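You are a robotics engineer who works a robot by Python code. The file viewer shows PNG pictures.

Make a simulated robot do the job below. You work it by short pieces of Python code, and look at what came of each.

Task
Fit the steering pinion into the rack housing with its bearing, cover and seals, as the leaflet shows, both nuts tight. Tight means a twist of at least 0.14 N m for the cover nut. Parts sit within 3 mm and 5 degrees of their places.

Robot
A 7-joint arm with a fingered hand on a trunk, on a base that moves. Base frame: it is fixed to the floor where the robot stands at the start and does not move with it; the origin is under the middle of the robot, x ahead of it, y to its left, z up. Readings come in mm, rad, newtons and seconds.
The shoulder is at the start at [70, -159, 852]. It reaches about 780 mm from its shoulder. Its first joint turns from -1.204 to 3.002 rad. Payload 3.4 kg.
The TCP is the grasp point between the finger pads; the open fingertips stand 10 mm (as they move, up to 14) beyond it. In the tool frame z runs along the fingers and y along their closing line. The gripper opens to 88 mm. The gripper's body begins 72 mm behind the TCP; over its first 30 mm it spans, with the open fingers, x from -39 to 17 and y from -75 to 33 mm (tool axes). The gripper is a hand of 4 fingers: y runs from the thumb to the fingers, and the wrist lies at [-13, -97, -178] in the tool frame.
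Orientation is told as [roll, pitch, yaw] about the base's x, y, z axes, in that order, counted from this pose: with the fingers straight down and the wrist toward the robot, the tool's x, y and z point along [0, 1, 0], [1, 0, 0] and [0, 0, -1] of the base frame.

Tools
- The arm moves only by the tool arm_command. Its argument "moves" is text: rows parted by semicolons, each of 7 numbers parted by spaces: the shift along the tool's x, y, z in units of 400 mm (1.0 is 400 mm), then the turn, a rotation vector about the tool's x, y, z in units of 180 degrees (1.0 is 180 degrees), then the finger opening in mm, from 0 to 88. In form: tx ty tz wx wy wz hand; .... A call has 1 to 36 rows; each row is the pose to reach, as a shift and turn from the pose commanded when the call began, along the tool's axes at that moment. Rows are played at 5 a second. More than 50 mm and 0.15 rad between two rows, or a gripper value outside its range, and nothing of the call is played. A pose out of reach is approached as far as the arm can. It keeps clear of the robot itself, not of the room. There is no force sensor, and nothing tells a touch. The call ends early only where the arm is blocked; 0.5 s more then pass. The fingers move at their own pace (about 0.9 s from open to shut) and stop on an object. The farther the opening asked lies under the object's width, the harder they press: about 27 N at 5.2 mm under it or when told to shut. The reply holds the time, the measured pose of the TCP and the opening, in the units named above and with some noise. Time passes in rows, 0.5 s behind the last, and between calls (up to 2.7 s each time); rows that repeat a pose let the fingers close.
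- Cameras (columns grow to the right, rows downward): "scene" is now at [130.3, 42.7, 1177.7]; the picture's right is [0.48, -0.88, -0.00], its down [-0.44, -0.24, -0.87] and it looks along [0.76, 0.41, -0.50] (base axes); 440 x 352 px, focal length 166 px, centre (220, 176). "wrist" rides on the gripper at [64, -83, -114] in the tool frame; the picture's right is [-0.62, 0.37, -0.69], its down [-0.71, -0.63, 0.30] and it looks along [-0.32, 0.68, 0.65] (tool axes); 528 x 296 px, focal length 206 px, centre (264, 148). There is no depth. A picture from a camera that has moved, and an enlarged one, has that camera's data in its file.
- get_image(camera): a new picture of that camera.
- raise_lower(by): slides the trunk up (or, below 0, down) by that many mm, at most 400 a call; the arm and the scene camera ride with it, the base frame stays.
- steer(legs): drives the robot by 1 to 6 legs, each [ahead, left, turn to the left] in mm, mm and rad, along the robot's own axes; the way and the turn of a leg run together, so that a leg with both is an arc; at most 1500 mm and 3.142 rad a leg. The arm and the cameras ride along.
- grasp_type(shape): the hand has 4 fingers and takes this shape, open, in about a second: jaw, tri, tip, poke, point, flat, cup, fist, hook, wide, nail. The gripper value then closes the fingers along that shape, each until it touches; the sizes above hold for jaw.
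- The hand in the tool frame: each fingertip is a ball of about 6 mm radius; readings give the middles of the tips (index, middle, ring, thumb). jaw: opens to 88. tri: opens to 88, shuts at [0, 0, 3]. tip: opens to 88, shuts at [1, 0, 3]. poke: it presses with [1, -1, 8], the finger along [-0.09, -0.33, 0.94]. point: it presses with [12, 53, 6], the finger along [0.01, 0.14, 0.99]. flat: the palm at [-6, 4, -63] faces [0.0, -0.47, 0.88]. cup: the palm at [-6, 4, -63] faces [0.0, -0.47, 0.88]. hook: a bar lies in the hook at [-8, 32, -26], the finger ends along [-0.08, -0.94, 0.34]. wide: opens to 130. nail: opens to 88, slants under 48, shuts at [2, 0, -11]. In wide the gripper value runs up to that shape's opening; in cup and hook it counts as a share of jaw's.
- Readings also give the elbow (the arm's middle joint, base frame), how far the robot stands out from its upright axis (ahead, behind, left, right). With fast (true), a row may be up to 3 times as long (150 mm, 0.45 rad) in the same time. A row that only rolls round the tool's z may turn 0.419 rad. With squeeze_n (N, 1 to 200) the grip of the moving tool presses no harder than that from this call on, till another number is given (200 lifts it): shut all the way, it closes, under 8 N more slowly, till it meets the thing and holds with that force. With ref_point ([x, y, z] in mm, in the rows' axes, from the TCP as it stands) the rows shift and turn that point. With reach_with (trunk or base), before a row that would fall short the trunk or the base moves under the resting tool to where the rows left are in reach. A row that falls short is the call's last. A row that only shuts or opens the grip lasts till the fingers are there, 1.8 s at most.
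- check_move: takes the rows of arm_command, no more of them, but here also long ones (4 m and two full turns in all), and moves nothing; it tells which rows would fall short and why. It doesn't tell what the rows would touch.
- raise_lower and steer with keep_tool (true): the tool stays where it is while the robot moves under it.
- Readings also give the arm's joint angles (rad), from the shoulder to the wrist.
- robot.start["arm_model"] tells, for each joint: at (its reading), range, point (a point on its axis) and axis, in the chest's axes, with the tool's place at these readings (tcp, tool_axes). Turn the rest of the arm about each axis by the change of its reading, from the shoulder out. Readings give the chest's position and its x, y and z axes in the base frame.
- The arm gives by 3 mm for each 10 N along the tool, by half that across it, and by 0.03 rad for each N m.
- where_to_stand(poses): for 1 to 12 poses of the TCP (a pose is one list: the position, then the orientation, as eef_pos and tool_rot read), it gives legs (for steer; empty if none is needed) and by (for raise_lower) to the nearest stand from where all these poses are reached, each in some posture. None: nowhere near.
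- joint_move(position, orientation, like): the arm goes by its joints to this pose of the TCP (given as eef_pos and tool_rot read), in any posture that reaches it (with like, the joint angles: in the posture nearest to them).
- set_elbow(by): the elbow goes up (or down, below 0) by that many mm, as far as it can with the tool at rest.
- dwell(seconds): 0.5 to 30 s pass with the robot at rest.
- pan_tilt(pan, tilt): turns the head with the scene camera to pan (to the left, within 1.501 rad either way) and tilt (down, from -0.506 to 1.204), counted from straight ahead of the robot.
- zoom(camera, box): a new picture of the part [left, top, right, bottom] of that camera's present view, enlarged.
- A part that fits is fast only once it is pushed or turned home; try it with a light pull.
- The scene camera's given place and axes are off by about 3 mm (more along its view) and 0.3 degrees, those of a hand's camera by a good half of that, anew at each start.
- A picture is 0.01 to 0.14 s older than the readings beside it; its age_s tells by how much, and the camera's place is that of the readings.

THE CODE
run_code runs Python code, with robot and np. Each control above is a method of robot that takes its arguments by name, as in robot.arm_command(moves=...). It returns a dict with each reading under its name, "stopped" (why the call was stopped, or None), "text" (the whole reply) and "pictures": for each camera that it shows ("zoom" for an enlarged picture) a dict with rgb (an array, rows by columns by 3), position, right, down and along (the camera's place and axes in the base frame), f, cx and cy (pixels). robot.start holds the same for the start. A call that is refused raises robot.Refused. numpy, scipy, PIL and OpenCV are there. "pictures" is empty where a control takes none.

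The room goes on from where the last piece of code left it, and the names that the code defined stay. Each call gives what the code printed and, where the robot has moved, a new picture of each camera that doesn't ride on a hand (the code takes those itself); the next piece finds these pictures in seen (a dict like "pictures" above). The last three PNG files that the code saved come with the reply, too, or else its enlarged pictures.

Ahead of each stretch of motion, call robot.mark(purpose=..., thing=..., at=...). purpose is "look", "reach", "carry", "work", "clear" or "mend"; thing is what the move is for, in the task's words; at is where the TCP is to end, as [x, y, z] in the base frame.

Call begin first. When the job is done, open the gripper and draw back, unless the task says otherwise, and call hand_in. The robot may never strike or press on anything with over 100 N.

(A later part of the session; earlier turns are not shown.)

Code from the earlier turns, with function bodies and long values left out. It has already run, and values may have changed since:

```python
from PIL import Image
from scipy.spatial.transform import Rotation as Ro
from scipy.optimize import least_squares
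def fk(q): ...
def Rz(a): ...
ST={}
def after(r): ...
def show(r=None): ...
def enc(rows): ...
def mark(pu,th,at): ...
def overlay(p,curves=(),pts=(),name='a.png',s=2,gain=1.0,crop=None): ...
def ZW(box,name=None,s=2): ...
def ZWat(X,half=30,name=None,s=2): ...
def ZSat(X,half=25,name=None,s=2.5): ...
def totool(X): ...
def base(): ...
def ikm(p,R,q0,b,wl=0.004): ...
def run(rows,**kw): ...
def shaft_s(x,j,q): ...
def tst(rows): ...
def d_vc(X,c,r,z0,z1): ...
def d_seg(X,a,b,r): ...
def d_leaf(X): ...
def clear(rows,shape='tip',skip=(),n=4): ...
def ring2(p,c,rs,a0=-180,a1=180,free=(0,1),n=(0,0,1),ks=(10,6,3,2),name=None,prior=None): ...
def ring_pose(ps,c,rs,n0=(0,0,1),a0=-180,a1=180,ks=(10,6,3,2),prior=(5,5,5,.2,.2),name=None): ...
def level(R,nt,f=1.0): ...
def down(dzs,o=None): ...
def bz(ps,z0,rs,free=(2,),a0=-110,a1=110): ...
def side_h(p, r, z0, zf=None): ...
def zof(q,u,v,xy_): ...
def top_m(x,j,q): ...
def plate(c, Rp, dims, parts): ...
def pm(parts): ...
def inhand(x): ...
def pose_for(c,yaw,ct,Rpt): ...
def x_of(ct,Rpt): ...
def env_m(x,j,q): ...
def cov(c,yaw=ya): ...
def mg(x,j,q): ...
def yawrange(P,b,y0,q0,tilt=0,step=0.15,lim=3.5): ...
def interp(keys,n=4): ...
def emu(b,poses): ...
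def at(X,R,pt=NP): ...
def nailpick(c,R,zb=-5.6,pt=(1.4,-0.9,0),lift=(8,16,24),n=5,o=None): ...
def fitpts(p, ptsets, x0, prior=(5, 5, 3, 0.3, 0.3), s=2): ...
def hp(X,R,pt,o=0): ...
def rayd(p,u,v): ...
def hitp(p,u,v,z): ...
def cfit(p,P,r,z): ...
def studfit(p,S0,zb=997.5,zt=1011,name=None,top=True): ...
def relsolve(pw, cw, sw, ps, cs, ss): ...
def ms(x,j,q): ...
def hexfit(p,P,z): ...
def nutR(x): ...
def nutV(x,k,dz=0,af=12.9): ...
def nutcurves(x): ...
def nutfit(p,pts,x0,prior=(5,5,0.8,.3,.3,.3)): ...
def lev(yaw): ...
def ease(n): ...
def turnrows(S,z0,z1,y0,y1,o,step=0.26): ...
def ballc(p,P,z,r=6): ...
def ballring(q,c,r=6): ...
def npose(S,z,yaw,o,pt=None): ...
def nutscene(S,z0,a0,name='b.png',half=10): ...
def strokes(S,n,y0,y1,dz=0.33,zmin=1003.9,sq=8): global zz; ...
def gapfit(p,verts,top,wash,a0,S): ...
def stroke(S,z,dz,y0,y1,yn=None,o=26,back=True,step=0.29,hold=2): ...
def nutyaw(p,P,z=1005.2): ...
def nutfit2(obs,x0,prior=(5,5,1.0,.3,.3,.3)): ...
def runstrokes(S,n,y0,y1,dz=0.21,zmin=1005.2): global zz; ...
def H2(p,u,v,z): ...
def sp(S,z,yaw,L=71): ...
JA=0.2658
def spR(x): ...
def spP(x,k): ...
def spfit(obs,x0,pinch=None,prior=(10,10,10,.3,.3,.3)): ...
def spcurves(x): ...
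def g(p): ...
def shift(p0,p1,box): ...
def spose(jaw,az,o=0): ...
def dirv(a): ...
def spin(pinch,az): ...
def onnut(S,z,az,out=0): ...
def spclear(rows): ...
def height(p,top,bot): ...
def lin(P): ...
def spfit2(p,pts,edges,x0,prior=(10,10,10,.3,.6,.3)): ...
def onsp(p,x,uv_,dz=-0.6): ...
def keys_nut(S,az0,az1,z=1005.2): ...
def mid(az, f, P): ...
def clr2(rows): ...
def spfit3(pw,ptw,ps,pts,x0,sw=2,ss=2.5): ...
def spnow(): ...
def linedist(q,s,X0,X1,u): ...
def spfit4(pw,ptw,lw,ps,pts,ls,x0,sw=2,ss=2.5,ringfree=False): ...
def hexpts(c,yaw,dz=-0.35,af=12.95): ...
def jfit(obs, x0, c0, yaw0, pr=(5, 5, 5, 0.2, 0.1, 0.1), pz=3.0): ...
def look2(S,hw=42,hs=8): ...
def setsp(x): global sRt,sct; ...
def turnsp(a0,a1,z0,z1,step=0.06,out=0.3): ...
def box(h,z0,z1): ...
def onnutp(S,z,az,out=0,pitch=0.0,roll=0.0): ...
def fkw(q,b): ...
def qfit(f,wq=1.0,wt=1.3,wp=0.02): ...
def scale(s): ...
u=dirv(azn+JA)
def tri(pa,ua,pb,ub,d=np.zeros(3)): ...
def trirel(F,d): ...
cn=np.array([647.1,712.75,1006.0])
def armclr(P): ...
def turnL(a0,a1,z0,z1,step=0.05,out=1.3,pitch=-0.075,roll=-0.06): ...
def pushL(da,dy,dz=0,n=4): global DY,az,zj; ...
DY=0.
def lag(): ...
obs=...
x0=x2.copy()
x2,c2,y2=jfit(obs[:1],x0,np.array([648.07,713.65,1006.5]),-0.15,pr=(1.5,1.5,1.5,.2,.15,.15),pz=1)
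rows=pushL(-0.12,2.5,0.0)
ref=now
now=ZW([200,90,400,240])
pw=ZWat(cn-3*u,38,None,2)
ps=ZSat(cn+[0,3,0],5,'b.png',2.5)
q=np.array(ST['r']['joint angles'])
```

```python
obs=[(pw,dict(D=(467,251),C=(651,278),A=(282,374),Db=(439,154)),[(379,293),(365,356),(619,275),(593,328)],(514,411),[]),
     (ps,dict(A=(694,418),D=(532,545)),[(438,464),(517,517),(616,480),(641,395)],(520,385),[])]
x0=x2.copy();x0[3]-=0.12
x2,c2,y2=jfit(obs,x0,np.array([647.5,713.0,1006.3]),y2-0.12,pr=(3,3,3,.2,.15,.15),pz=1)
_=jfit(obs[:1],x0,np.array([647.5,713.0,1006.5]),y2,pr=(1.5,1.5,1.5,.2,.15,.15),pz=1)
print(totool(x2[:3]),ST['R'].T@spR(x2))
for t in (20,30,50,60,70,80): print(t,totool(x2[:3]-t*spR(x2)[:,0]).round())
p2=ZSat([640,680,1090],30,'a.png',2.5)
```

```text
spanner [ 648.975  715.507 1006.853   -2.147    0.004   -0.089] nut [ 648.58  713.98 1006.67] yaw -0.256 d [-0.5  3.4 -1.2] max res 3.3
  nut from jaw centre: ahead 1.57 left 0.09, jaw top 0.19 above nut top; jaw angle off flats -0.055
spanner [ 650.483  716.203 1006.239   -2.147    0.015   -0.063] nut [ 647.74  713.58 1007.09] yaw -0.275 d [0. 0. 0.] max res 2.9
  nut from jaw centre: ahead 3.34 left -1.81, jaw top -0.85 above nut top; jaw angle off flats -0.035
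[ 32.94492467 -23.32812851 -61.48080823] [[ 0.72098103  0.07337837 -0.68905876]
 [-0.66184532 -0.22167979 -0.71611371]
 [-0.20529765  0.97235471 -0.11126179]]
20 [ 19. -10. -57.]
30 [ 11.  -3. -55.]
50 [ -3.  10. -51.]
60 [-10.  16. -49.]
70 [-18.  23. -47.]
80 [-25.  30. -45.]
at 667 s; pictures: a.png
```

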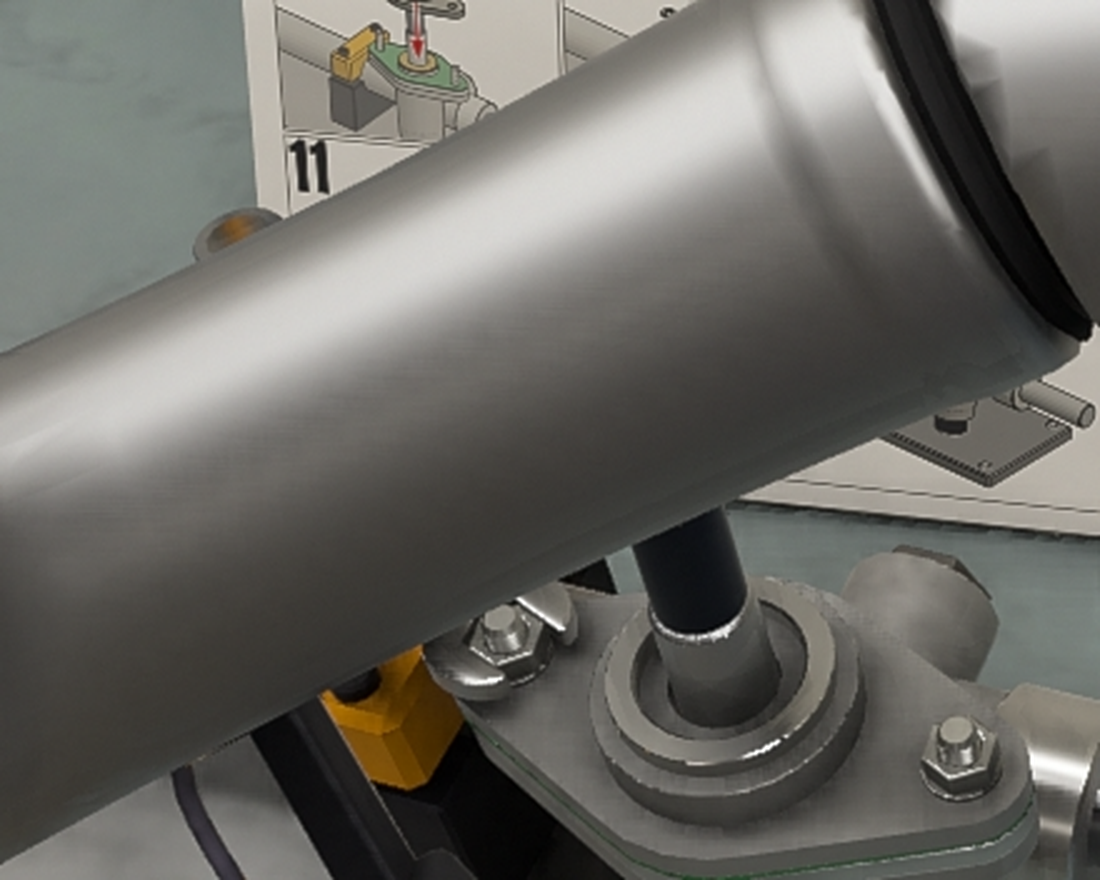

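```python
azs=-2.15;lag()
rows=pushL(-0.10,2.5,0.0)
print(clr2(rows)[0],tst(rows))
ref=now
mark('work','left nut',rows[-1][0])
r=run(rows);lag()
now=ZW([200,90,400,240])
Image.fromarray(np.vstack([ref['rgb'],now['rgb']])).resize((1056,1184),Image.LANCZOS).save('c.png')
pw=ZWat(cn-3*u,38,None,2);overlay(pw,[],name='a.png',s=2,gain=1.4);
ps=ZSat(cn+[0,3,0],5,'b.png',2.5)
q=np.array(ST['r']['joint angles']);print(armclr(fkw(q,base())[2]))
```

```text
lag along push 1.6, along handle 1.3, z 0.5
[(8.1, 'clamp', 'iprox', 0), (15.6, 'studs', 'palm', 3), (20.2, 'rack', 'iprox', 3)] every row is in reach
t 670.0 stop None eef [722.5, 724.4, 999.9] [-1.375, 0.885, 1.247] cam-derived [721.  723.8 999.1] [-1.3779  0.884   1.241 ] 
 cmd [ 724.1  721.2 1001.6] [-1.3718  0.8837  1.2468] w 0.0 [[6.1, -2.4, 1.8], [-7.9, -3.6, 0.4], [-22.1, -4.0, -55.4], [0.1, 9.2, -2.2]] 
 q [1.838, 0.113, 1.293, 1.674, 1.03, 1.89, 3.016] elbow [692.2, 507.5, 1172.5] chest z 1107.7
lag along push 3.6, along handle 1.1, z 2.1
(50.0, 284.0)
at 671 s; pictures: scene, c.png, a.png, b.png
```

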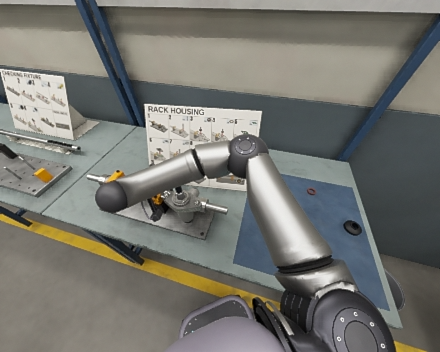

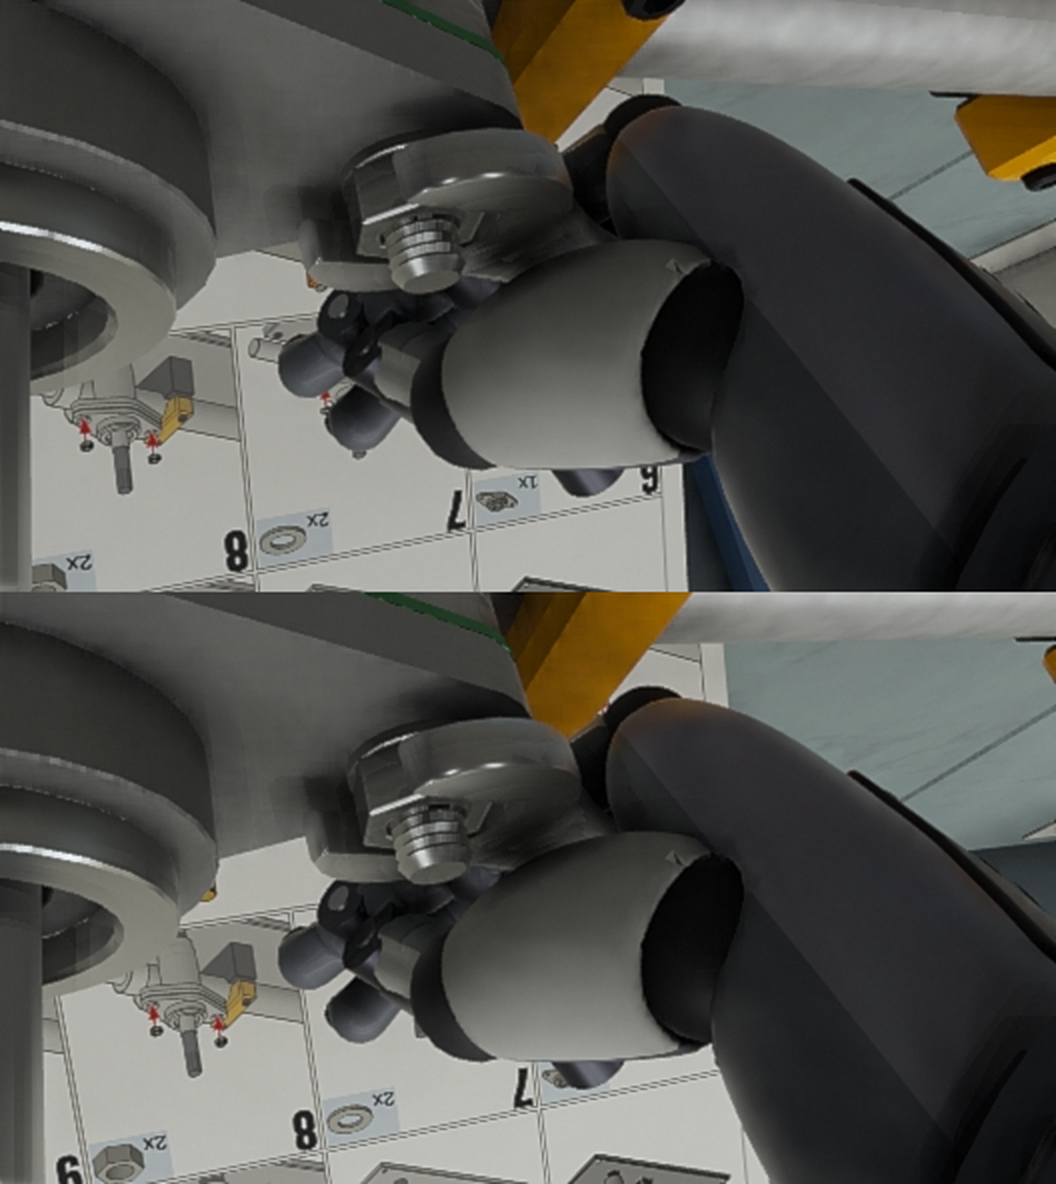

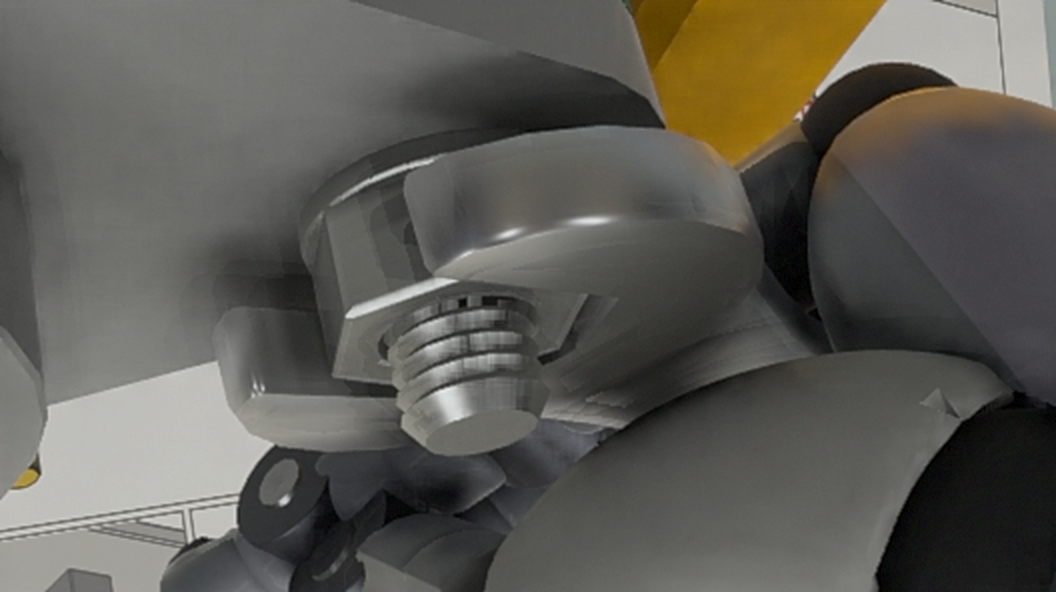

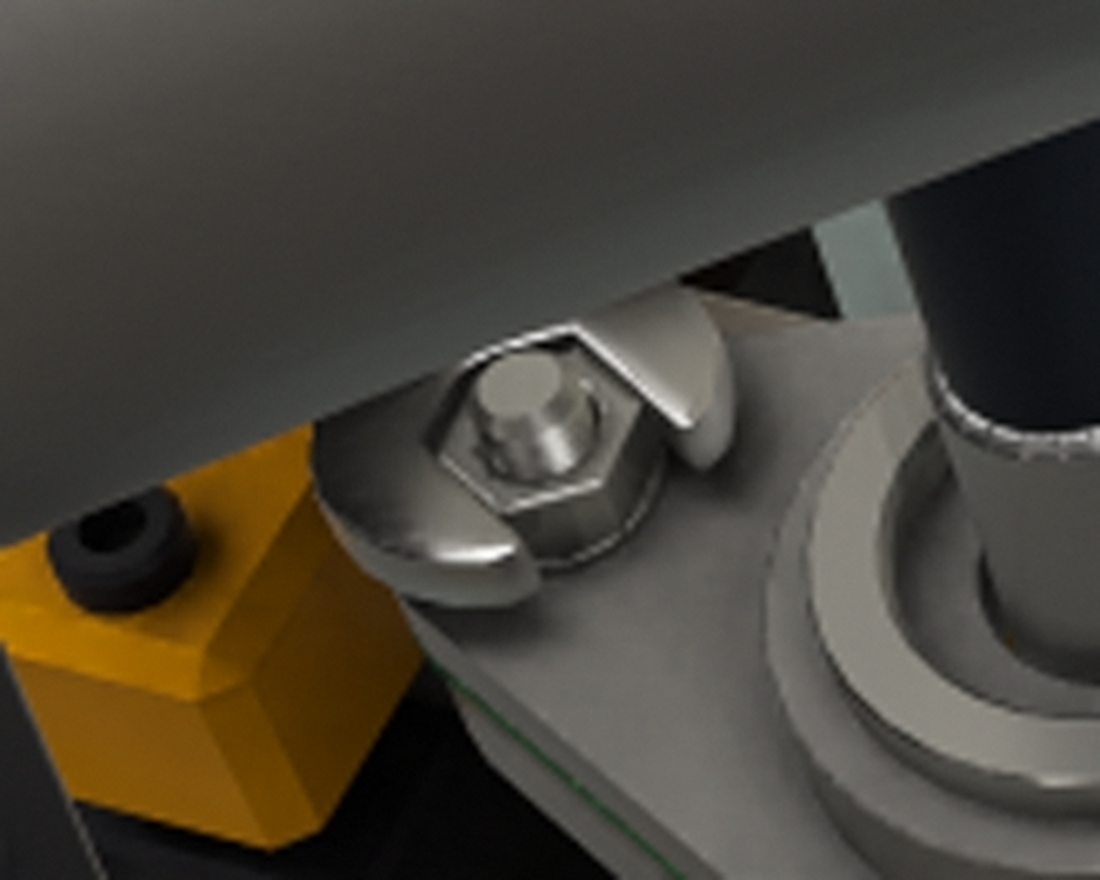

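```python
obs=[(pw,dict(D=(432,274),C=(618,298),A=(252,393),Db=(403,178)),[(346,315),(333,377),(587,296),(561,350)],(484,432),[]),
     (ps,dict(A=(688,430),B=(575,328),D=(516,548)),[(436,456),(507,515),(606,484),(639,401)],(518,385),[])]
x0=x2.copy();x0[3]-=0.1
x3,c3,y3=jfit(obs,x0,np.array([648.5,714.0,1006.5]),y2-0.1,pr=(3,3,3,.2,.15,.15),pz=1)
azs=x3[3];print('turned',round(y2-y3,3))
DYv=DY*dirv(-2.15+np.pi/2)
p0=ST['p'].copy()
def pushL2(da,dy,n=3):
    out=[];c=np.array([c3[0],c3[1],0]);e=dirv(azs+np.pi/2)
    for k in np.linspace(0,1,n+1)[1:]:
        Q=Rz(da*k);out.append((c+Q@(ST['p']-c)+dy*k*e,Q@ST['R'],0))
    return out
rows=pushL2(-0.065,-2.2);print(tst(rows));lag()
ref=now
r=run(rows);lag()
now=ZW([200,90,400,240])
Image.fromarray(np.vstack([ref['rgb'],now['rgb']])).resize((1056,1184),Image.LANCZOS).save('c.png')
pw=ZWat(cn-3*u,38,None,2);overlay(pw,[],name='a.png',s=2,gain=1.4);
ps=ZSat(cn+[0,3,0],5,'b.png',2.5)
q=np.array(ST['r']['joint angles']);print(armclr(fkw(q,base())[2]))
```

```text
spanner [ 651.05   714.168 1007.017   -2.233    0.002   -0.085] nut [ 650.67  712.78 1006.76] yaw -0.344 d [-2.2  5.1 -2.2] max res 3.7
  nut from jaw centre: ahead 1.43 left 0.18, jaw top 0.26 above nut top; jaw angle off flats -0.053
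turned 0.088
every row is in reach
lag along push 3.7, along handle 0.8, z 2.1
t 674.3 stop None eef [722.1, 720.6, 1000.8] [-1.372, 0.883, 1.183] cam-derived [ 721.1  719.5 1001.1] [-1.3727  0.8845  1.1826] 
 cmd [ 722.8  717.8 1001.6] [-1.3718  0.8837  1.1818] w 0.0 [[6.1, -2.4, 1.8], [-7.9, -3.6, 0.4], [-20.7, -3.4, -56.5], [0.1, 9.2, -2.2]] 
 q [1.777, 0.113, 1.354, 1.641, 0.99, 1.974, 3.016] elbow [695.0, 509.5, 1160.6] chest z 1107.5
lag along push 2.4, along handle 1.1, z 0.7
(43.0, 273.0)
at 676 s; pictures: scene, c.png, a.png, b.png
```

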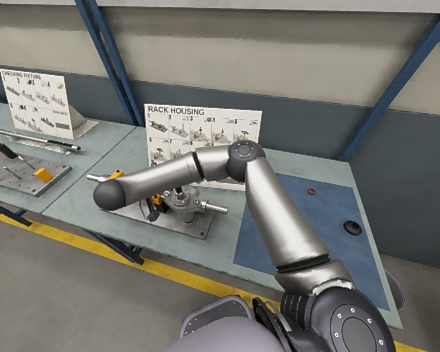

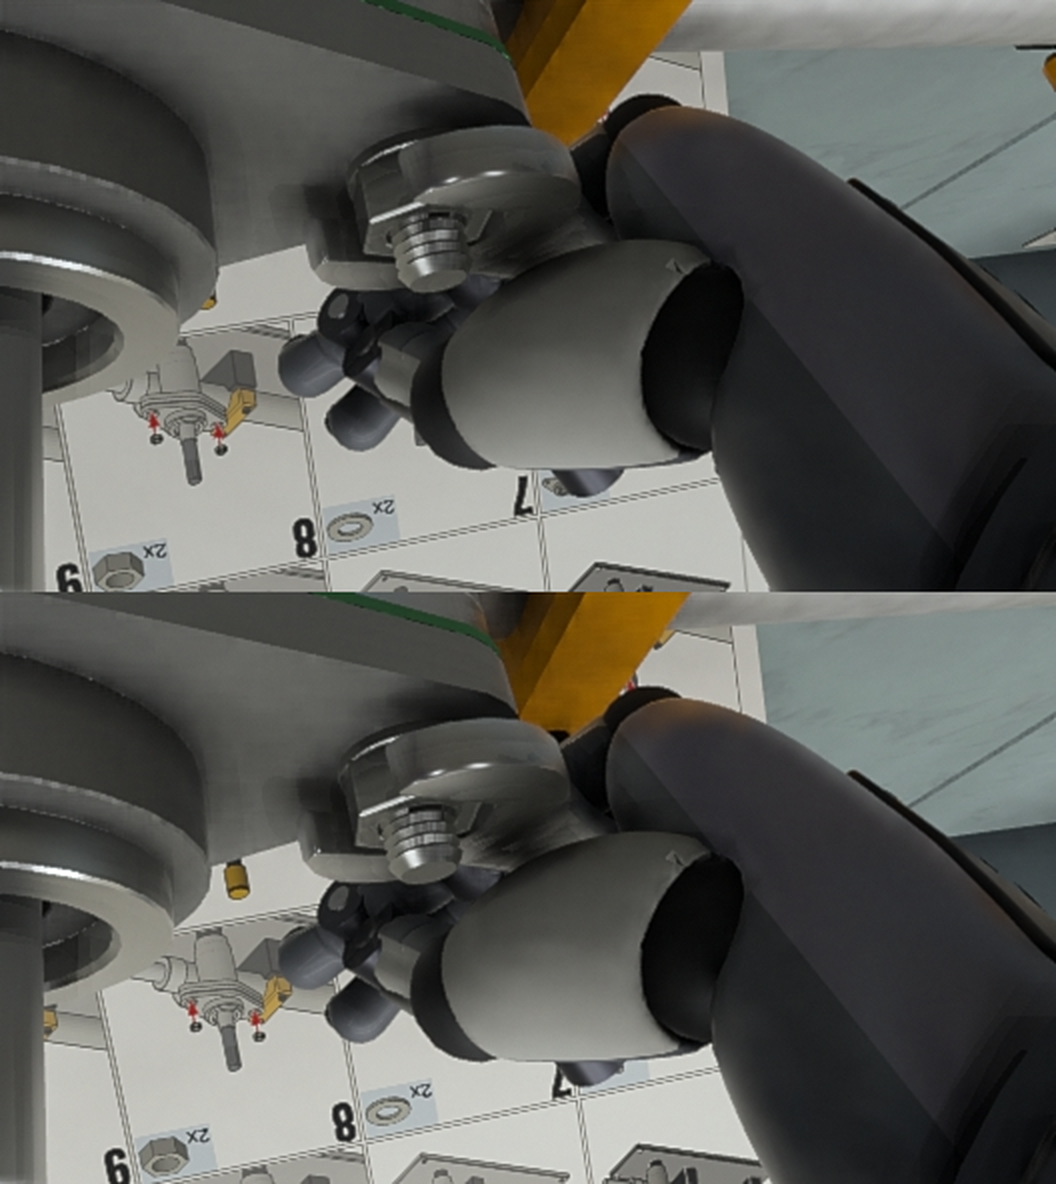

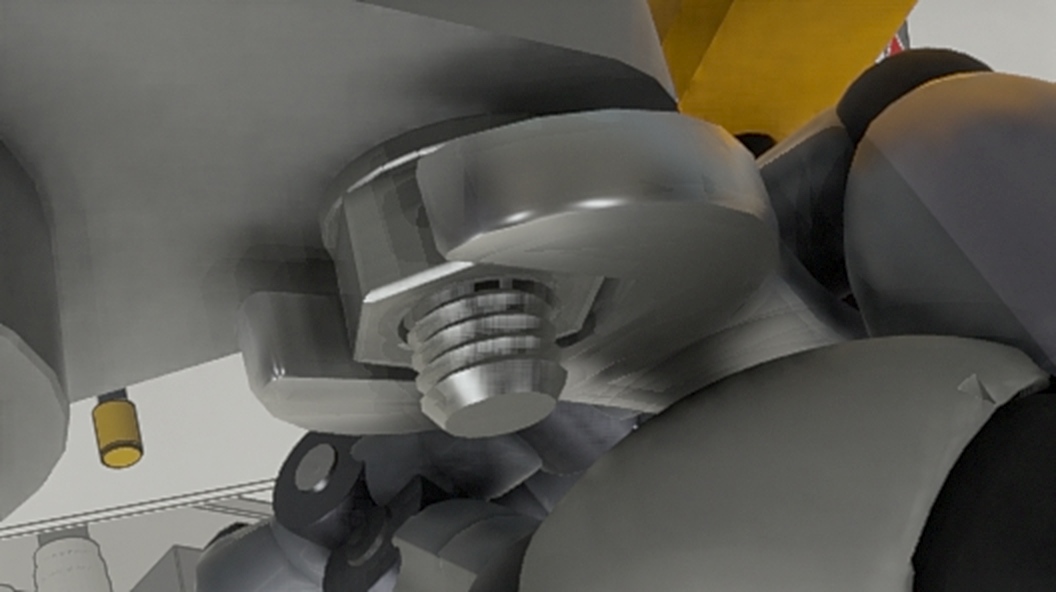

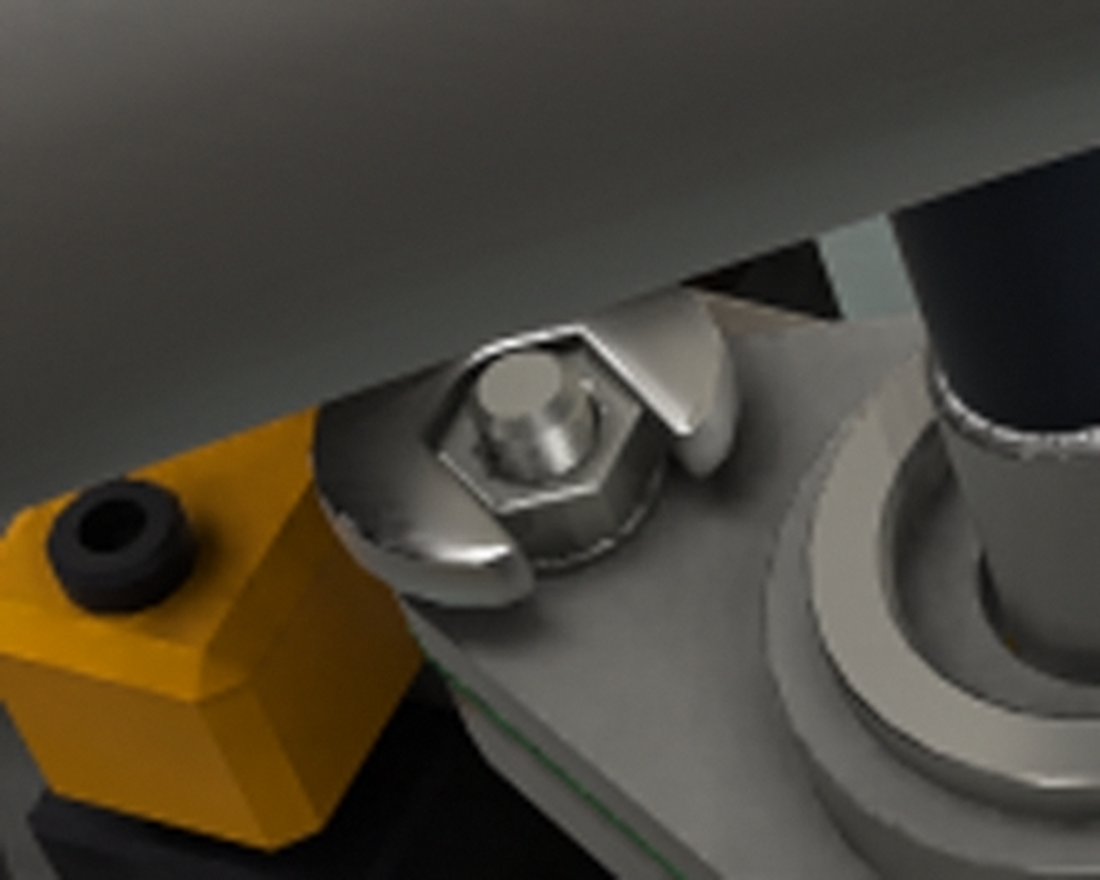

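```python
obs=[(pw,dict(D=(447,256),A=(270,377),Db=(416,165)),[(364,300),(355,360),(604,278),(580,332)],(502,414),[]),
     (ps,dict(A=(686,434),B=(579,329),D=(511,548)),[(437,453),(504,514),(603,487),(641,405)],(519,385),[])]
x4,c4,y4=jfit(obs,x3,c3,y3,pr=(3,3,3,.2,.15,.15),pz=1)
azs=x4[3];c3=c4;print('turned',round(y3-y4,3))
rows=pushL2(0.07,0,2);lag()
ref=now
mark('clear','left nut',rows[-1][0])
r=run(rows);lag()
now=ZW([200,90,400,240])
Image.fromarray(np.vstack([ref['rgb'],now['rgb']])).resize((1056,1184),Image.LANCZOS).save('c.png')
pw=ZWat(cn-3*u,38,None,2);overlay(pw,[],name='a.png',s=2,gain=1.4);
ps=ZSat(cn+[0,3,0],5,'b.png',2.5)
```

```text
spanner [ 649.441  714.855 1006.613   -2.265   -0.      -0.095] nut [ 649.07  713.28 1006.47] yaw -0.394 d [-0.5  4.6 -1.8] max res 3.8
  nut from jaw centre: ahead 1.59 left 0.31, jaw top 0.14 above nut top; jaw angle off flats -0.034
turned 0.05
lag along push 2.4, along handle 1.0, z 0.7
t 676.4 stop None eef [723.4, 724.7, 1001.2] [-1.377, 0.885, 1.242] cam-derived [ 722.4  723.8 1000.4] [-1.3812  0.8855  1.2403] 
 cmd [ 722.3  722.9 1001.6] [-1.3718  0.8837  1.2518] w 0.0 [[6.1, -2.4, 1.8], [-7.9, -3.6, 0.4], [-20.7, -3.4, -56.5], [0.1, 9.2, -2.2]] 
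 q [1.785, 0.124, 1.349, 1.674, 0.97, 1.941, 2.986] elbow [695.5, 506.2, 1161.1] chest z 1107.3
lag along push 0.4, along handle 1.4, z 0.8
at 676 s; pictures: scene, c.png, a.png, b.png
```

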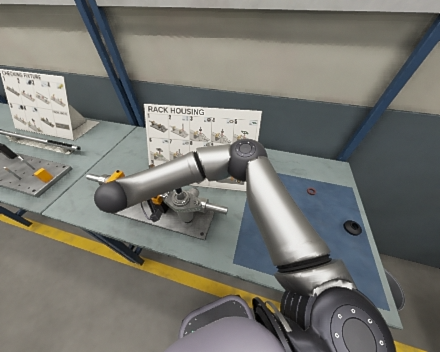

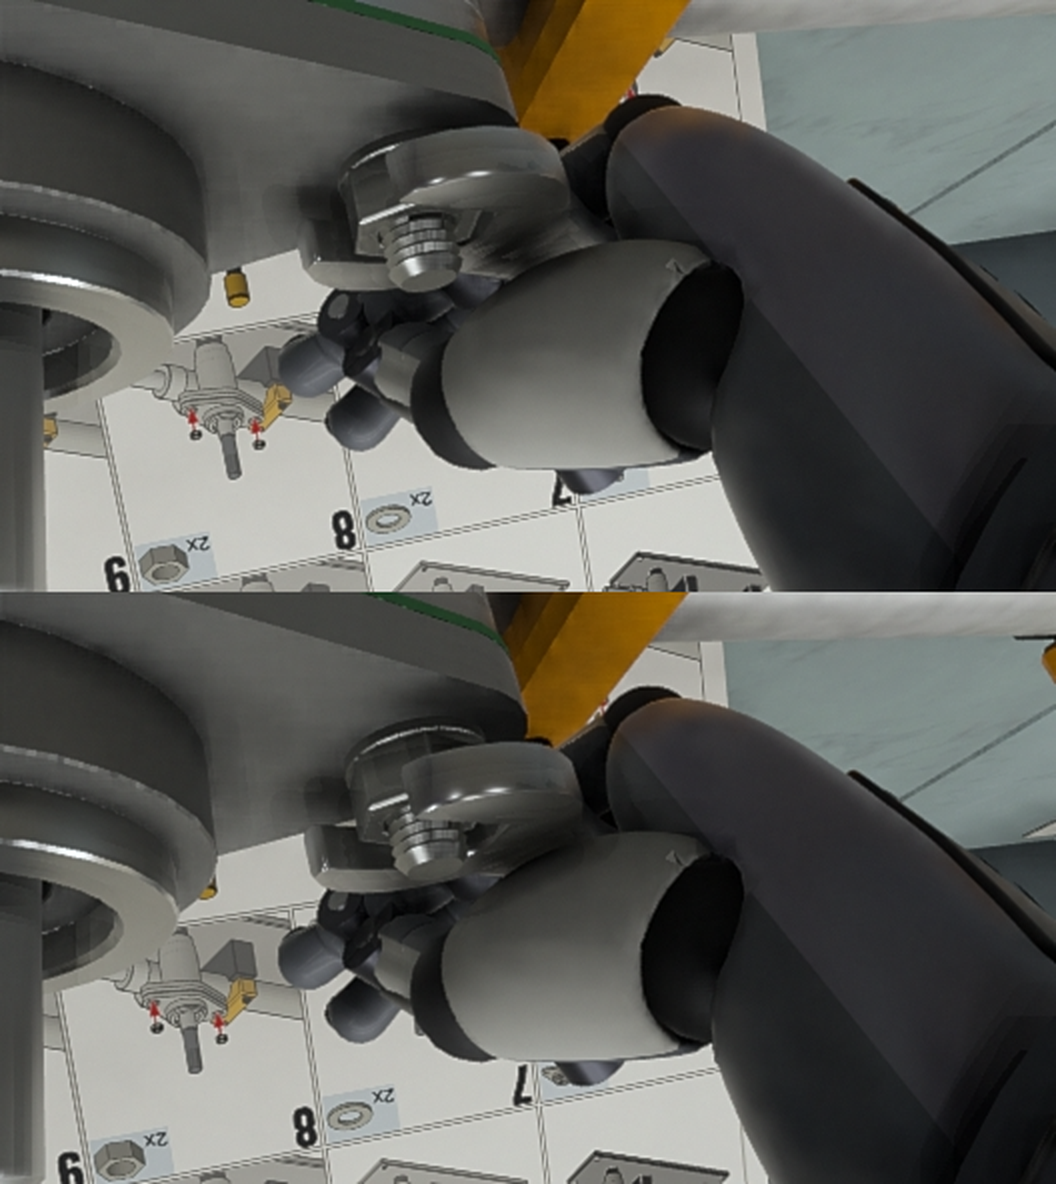

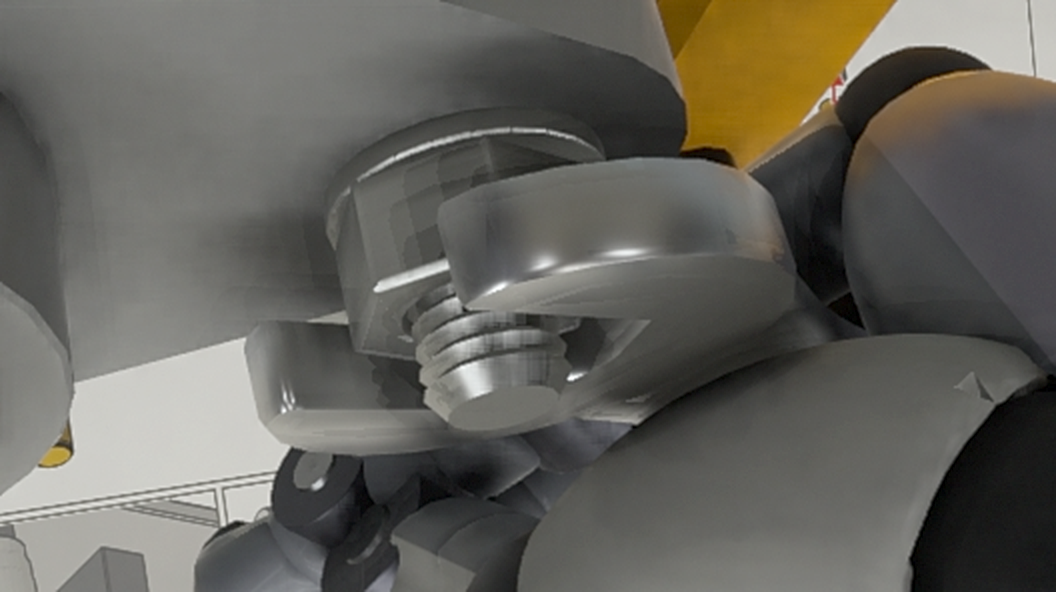

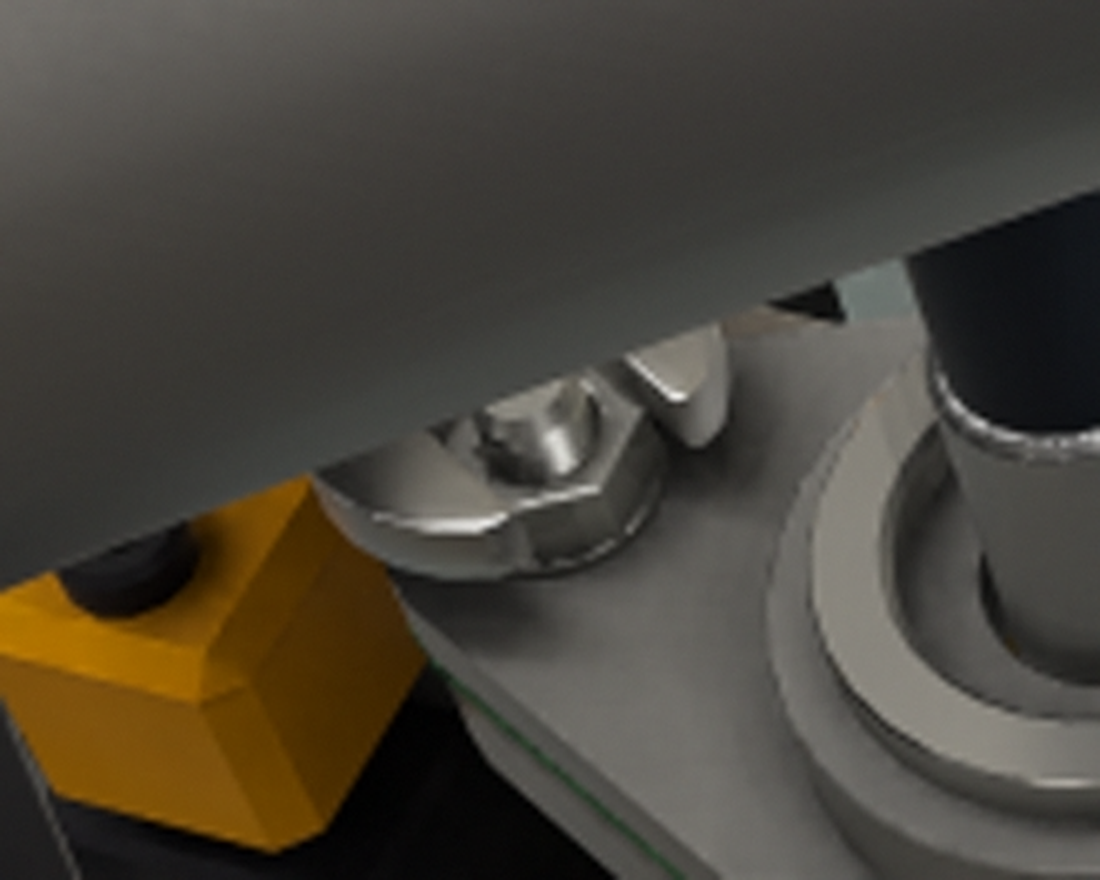

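```python
obs=[(pw,dict(D=(466,308),C=(650,321),A=(279,409),Db=(439,208),Ab=(262,322)),[(373,289),(355,351)],(506,408),[]),
     (ps,dict(A=(686,403),D=(507,513)),[(508,514),(602,489),(641,406)],None,[])]
x5,c5,y5=jfit(obs,x4+[0,0,2,0.03,0,0],c4,y4,pr=(2,2,2,.2,.15,.15),pz=1)
q0=np.array(ST['r']['joint angles']);b0=base()
def maxturn(b,dp=0,dr=0):
    q=q0.copy();c=np.array([c5[0],c5[1],c5[2]])
    for f in np.linspace(0,1,5)[1:]: q=ikm(ST['p'],ST['R'],q,tuple(np.array(b0)+(np.array(b)-b0)*f))[0]
    Rs=spR(x5);Q0_=Rs@Ro.from_euler('xy',[dr,dp]).as_matrix()@Rs.T;last=None
    for t in np.arange(0,0.9,0.05):
        Q=Rz(-t)@Q0_;p_=c+Q@(ST['p']-c);R_=Q@ST['R']
        q,e1,e2,P=ikm(p_,R_,q,b,wl=0.0005)
        if e1>0.5 or e2>0.005 or armclr(P)[0]<42: break
        last=(round(t,2),q.round(2),P[3].round(),armclr(P)[0])
    return last
for nm,b in dict(now=b0,up100=(b0[0],b0[1],b0[2],b0[3]+100),down100=(b0[0],b0[1],b0[2],b0[3]-100),left80=(b0[0],b0[1]+80,b0[2],b0[3]),left150=(b0[0]-10,b0[1]+150,b0[2],b0[3]),back80=(b0[0]-80,b0[1],b0[2],b0[3]),turn=(b0[0],b0[1],b0[2]+0.5,b0[3])).items(): print(nm,maxturn(b))
print('pitch -0.1',maxturn(b0,dp=-0.1));print('roll -0.08',maxturn(b0,dr=-0.08));print('roll +0.08',maxturn(b0,dr=0.08))
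```

```text
spanner [ 651.064  715.64  1008.114   -2.227   -0.052   -0.125] nut [ 649.77  713.86 1005.52] yaw -0.355 d [-0.6  5.  -2.4] max res 4.6
  nut from jaw centre: ahead 2.14 left -0.52, jaw top 2.59 above nut top; jaw angle off flats -0.036
now (np.float64(0.05), array([1.77, 0.13, 1.36, 1.66, 0.98, 1.97, 3.  ]), array([ 697.,  507., 1158.]), 43.0)
up100 (np.float64(0.05), array([1.42, 0.13, 1.41, 1.6 , 0.62, 1.99, 2.98]), array([ 697.,  508., 1161.]), 43.0)
down100 (np.float64(0.65), array([ 2.53, -0.39,  0.51,  1.28,  2.27,  1.64,  3.  ]), array([ 530.,  535., 1201.]), 89.0)
left80 None
left150 None
back80 (np.float64(0.45), array([1.75, 0.14, 1.32, 1.3 , 1.02, 2.01, 3.  ]), array([ 621.,  505., 1150.]), 52.0)
turn None
pitch -0.1 (np.float64(0.15), array([1.8 , 0.09, 1.32, 1.56, 1.13, 1.97, 3.  ]), array([ 689.,  514., 1166.]), 42.0)
roll -0.08 (np.float64(0.0), array([1.76, 0.17, 1.4 , 1.7 , 0.97, 1.92, 3.  ]), array([ 705.,  498., 1155.]), 43.0)
roll +0.08 (np.float64(0.1), array([1.8 , 0.08, 1.31, 1.62, 1.  , 2.01, 3.  ]), array([ 688.,  517., 1164.]), 43.0)
at 676 s; pictures: none, as the robot has not moved
```

```python
c3=c5
rows=pushL2(-0.45,0,9)
print(robot.check_move(moves=enc(rows))['text'].split('\nfingertips')[0])
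def swivel(p_,R_,b,q):
    # self-motion scan: force joint 3 to a value, no limit on joint 7
    out=[];Rb=Rz(b[2]);pc=Rb.T@(np.array(p_)-[b[0],b[1],b[3]]);Rc=Rb.T@R_
    for q3 in np.arange(1.5,-0.01,-0.15):
        def f(z):
            qq=np.r_[z[:2],q3,z[2:]];t,Rr,_=fk(qq);return np.r_[(t-pc)/100,Ro.from_matrix(Rr@Rc.T).as_rotvec()]
        s=least_squares(f,np.r_[q[:2],q[3:]]);q=np.r_[s.x[:2],q3,s.x[2:]]
        out.append((q.round(2),fkw(q,b)[2][3].round(),round(s.cost,4)))
    return out
for pose in (rows[0],rows[-1]):
    for o_ in swivel(pose[0],pose[1],b0,q0): print(o_)
    print()
for nm,b in dict(back60=(b0[0]-60,b0[1],b0[2],b0[3]),back100=(b0[0]-100,b0[1],b0[2],b0[3]),rev80=(b0[0]-61,b0[1]-51,b0[2],b0[3]),down50=(b0[0],b0[1],b0[2],b0[3]-50)).items(): print(nm,maxturn(b))
```

```text
would fall short: row 3, 4, 5, 6, 7, 8, 9 (row 3: joint 6, 7 at its end (1 is at the shoulder); short by 4.0 mm and 0.035 rad; another posture of the arm reaches the last pose; with reach_with the robot looks for a place from which the rows are in reach)
(array([1.64, 0.15, 1.5 , 1.66, 0.81, 2.07, 2.91]), array([ 703.,  506., 1124.]), np.float64(0.0))
(array([1.78, 0.13, 1.35, 1.66, 0.99, 1.96, 3.01]), array([ 696.,  508., 1161.]), np.float64(0.0))
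(array([1.93, 0.08, 1.2 , 1.66, 1.16, 1.83, 3.08]), array([ 681.,  510., 1198.]), np.float64(0.0))
(array([2.08, 0.01, 1.05, 1.66, 1.32, 1.68, 3.14]), array([ 658.,  514., 1232.]), np.float64(0.0))
(array([ 2.23, -0.09,  0.9 ,  1.66,  1.48,  1.51,  3.17]), array([ 626.,  520., 1262.]), np.float64(0.0))
(array([ 2.37, -0.22,  0.75,  1.66,  1.66,  1.33,  3.17]), array([ 582.,  528., 1286.]), np.float64(0.0))
(array([ 2.52, -0.4 ,  0.6 ,  1.66,  1.88,  1.12,  3.12]), array([ 529.,  537., 1298.]), np.float64(0.0))
(array([ 2.66, -0.61,  0.45,  1.66,  2.18,  0.9 ,  3.  ]), array([ 467.,  548., 1292.]), np.float64(0.0))
(array([ 2.79, -0.87,  0.3 ,  1.66,  2.61,  0.72,  2.73]), array([ 405.,  559., 1263.]), np.float64(0.0))
(array([ 2.91, -1.14,  0.15,  1.66,  3.2 ,  0.66,  2.32]), array([ 356.,  567., 1211.]), np.float64(0.0))
(array([ 2.97, -1.37,  0.  ,  1.66,  3.67,  0.72,  1.98]), array([ 333.,  571., 1157.]), np.float64(0.0))

(array([1.63, 0.08, 1.5 , 1.45, 0.96, 2.25, 3.13]), array([ 691.,  521., 1122.]), np.float64(0.0))
(array([1.76, 0.06, 1.35, 1.45, 1.15, 2.15, 3.21]), array([ 685.,  523., 1154.]), np.float64(0.0))
(array([1.88, 0.02, 1.2 , 1.45, 1.32, 2.03, 3.26]), array([ 673.,  525., 1184.]), np.float64(0.0))
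(array([ 2.01, -0.04,  1.05,  1.45,  1.49,  1.89,  3.28]), array([ 655.,  529., 1213.]), np.float64(0.0))
(array([ 2.13, -0.12,  0.9 ,  1.45,  1.65,  1.75,  3.28]), array([ 630.,  535., 1238.]), np.float64(0.0))
(array([ 2.24, -0.23,  0.75,  1.45,  1.82,  1.61,  3.26]), array([ 598.,  542., 1259.]), np.float64(0.0))
(array([ 2.35, -0.36,  0.6 ,  1.45,  2.01,  1.46,  3.2 ]), array([ 560.,  550., 1272.]), np.float64(0.0))
(array([ 2.45, -0.51,  0.45,  1.45,  2.23,  1.32,  3.11]), array([ 518.,  559., 1275.]), np.float64(0.0))
(array([ 2.53, -0.67,  0.3 ,  1.45,  2.46,  1.2 ,  2.99]), array([ 476.,  568., 1266.]), np.float64(0.0))
(array([ 2.58, -0.84,  0.15,  1.45,  2.72,  1.11,  2.84]), array([ 439.,  576., 1248.]), np.float64(0.0))
(array([ 2.6 , -0.99,  0.  ,  1.45,  2.96,  1.07,  2.68]), array([ 410.,  583., 1225.]), np.float64(0.0))

back60 (np.float64(0.35), array([1.75, 0.15, 1.34, 1.41, 1.  , 2.01, 3.  ]), array([ 642.,  503., 1150.]), 48.0)
back100 (np.float64(0.55), array([1.74, 0.13, 1.3 , 1.18, 1.04, 2.01, 2.99]), array([ 598.,  508., 1147.]), 56.0)
rev80 (np.float64(0.7), array([ 1.75, -0.2 ,  1.15,  0.75,  1.26,  2.01,  3.  ]), array([ 572.,  518., 1144.]), 60.0)
down50 (np.float64(0.1), array([1.97, 0.1 , 1.31, 1.62, 1.18, 1.94, 3.  ]), array([ 682.,  503., 1159.]), 46.0)
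at 676 s; pictures: scene
```

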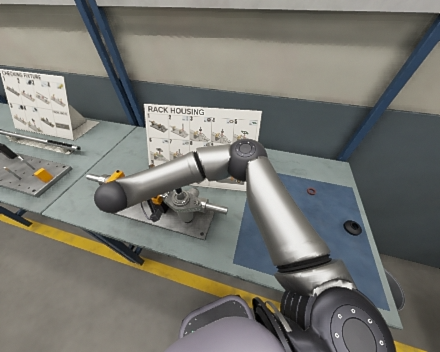

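```python
print(maxturn((b0[0]-55*np.cos(b0[2]),b0[1]-55*np.sin(b0[2]),b0[2],b0[3])))
setsp(x5);uj=dirv(x5[3]+JA)
pE,RE=ST['p'].copy(),ST['R'].copy()
Q=Rz(0.02);c=np.array([c5[0],c5[1],0])
rows=[(c+Q@(pE-c)+[0,0,2]-2*uj,Q@RE,0),(c+Q@(pE-c)+[0,0,4.5]-6*uj,Q@RE,0),(c+Q@(pE-c)+[0,0,5]-9*uj,Q@RE,0)]
print(tst(rows))
ref=now
mark('clear','left nut',rows[-1][0])
r=run(rows)
now=ZW([200,90,400,240])
Image.fromarray(np.vstack([ref['rgb'],now['rgb']])).resize((1056,1184),Image.LANCZOS).save('c.png')
```

```text
(np.float64(0.4), array([ 1.76, -0.02,  1.29,  1.19,  1.08,  1.99,  3.  ]), array([ 627.,  503., 1152.]), 52.0)
every row is in reach
t 677.9 stop None eef [726.5, 734.0, 1006.2] [-1.379, 0.887, 1.262] cam-derived [ 725.1  733.3 1007.1] [-1.3816  0.8891  1.2609] 
 cmd [ 725.5  732.7 1006.6] [-1.3718  0.8837  1.2718] w 0.0 [[5.3, -3.0, 0.7], [-8.0, -5.5, -0.2], [-21.2, -3.3, -54.9], [-0.1, 8.5, -0.7]] 
 q [1.794, 0.112, 1.353, 1.637, 0.963, 1.915, 2.946] elbow [693.9, 507.1, 1160.8] chest z 1107.3
at 678 s; pictures: scene, c.png
```

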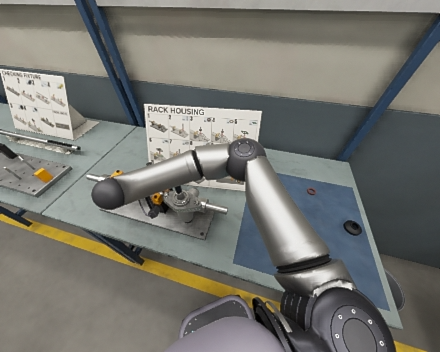

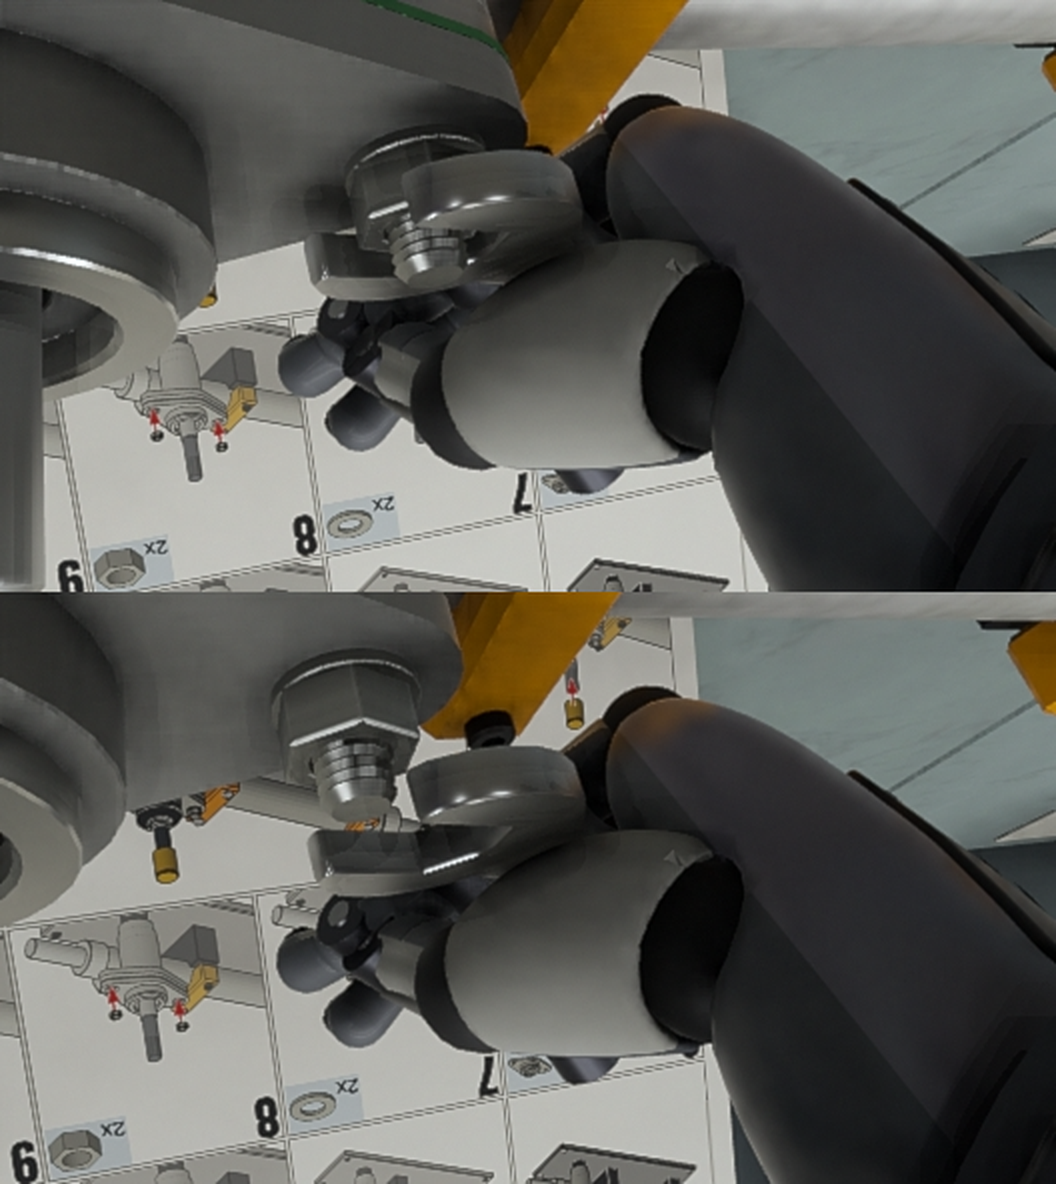

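```python
mark('work','left nut',ST['p'])
r=robot.steer(legs=[[-70,0,0]],keep_tool=True);after(r);show(r);print(r['robot x, y, heading']);lag()
ref=now
now=ZW([200,90,400,240])
Image.fromarray(np.vstack([ref['rgb'],now['rgb']])).resize((1056,1184),Image.LANCZOS).save('c.png')
pw=ZWat(c5-5*uj+[0,0,3],42,None,2);overlay(pw,[],name='a.png',s=2,gain=1.4);
ps=ZSat(c5+[0,3,0],8,'b.png',2.5)
```

```text
t 680.1 stop None eef [724.6, 735.6, 1004.9] [-1.371, 0.883, 1.276] cam-derived [ 727.4  734.1 1005.6] [-1.3724  0.8849  1.2726] 
 cmd [ 725.5  732.7 1006.6] [-1.3718  0.8837  1.2718] w 0.0 [[5.1, -1.8, 1.7], [-8.0, -5.5, -0.2], [-21.2, -3.3, -54.9], [-0.1, 8.5, -0.7]] 
 q [1.77, 0.044, 1.323, 1.325, 0.913, 1.737, 2.766] elbow [629.3, 479.7, 1157.0] chest z 1107.7
[265.3, 368.9, 0.698]
lag along push 1.0, along handle 2.0, z 1.3
at 680 s; pictures: scene, c.png, a.png, b.png
```

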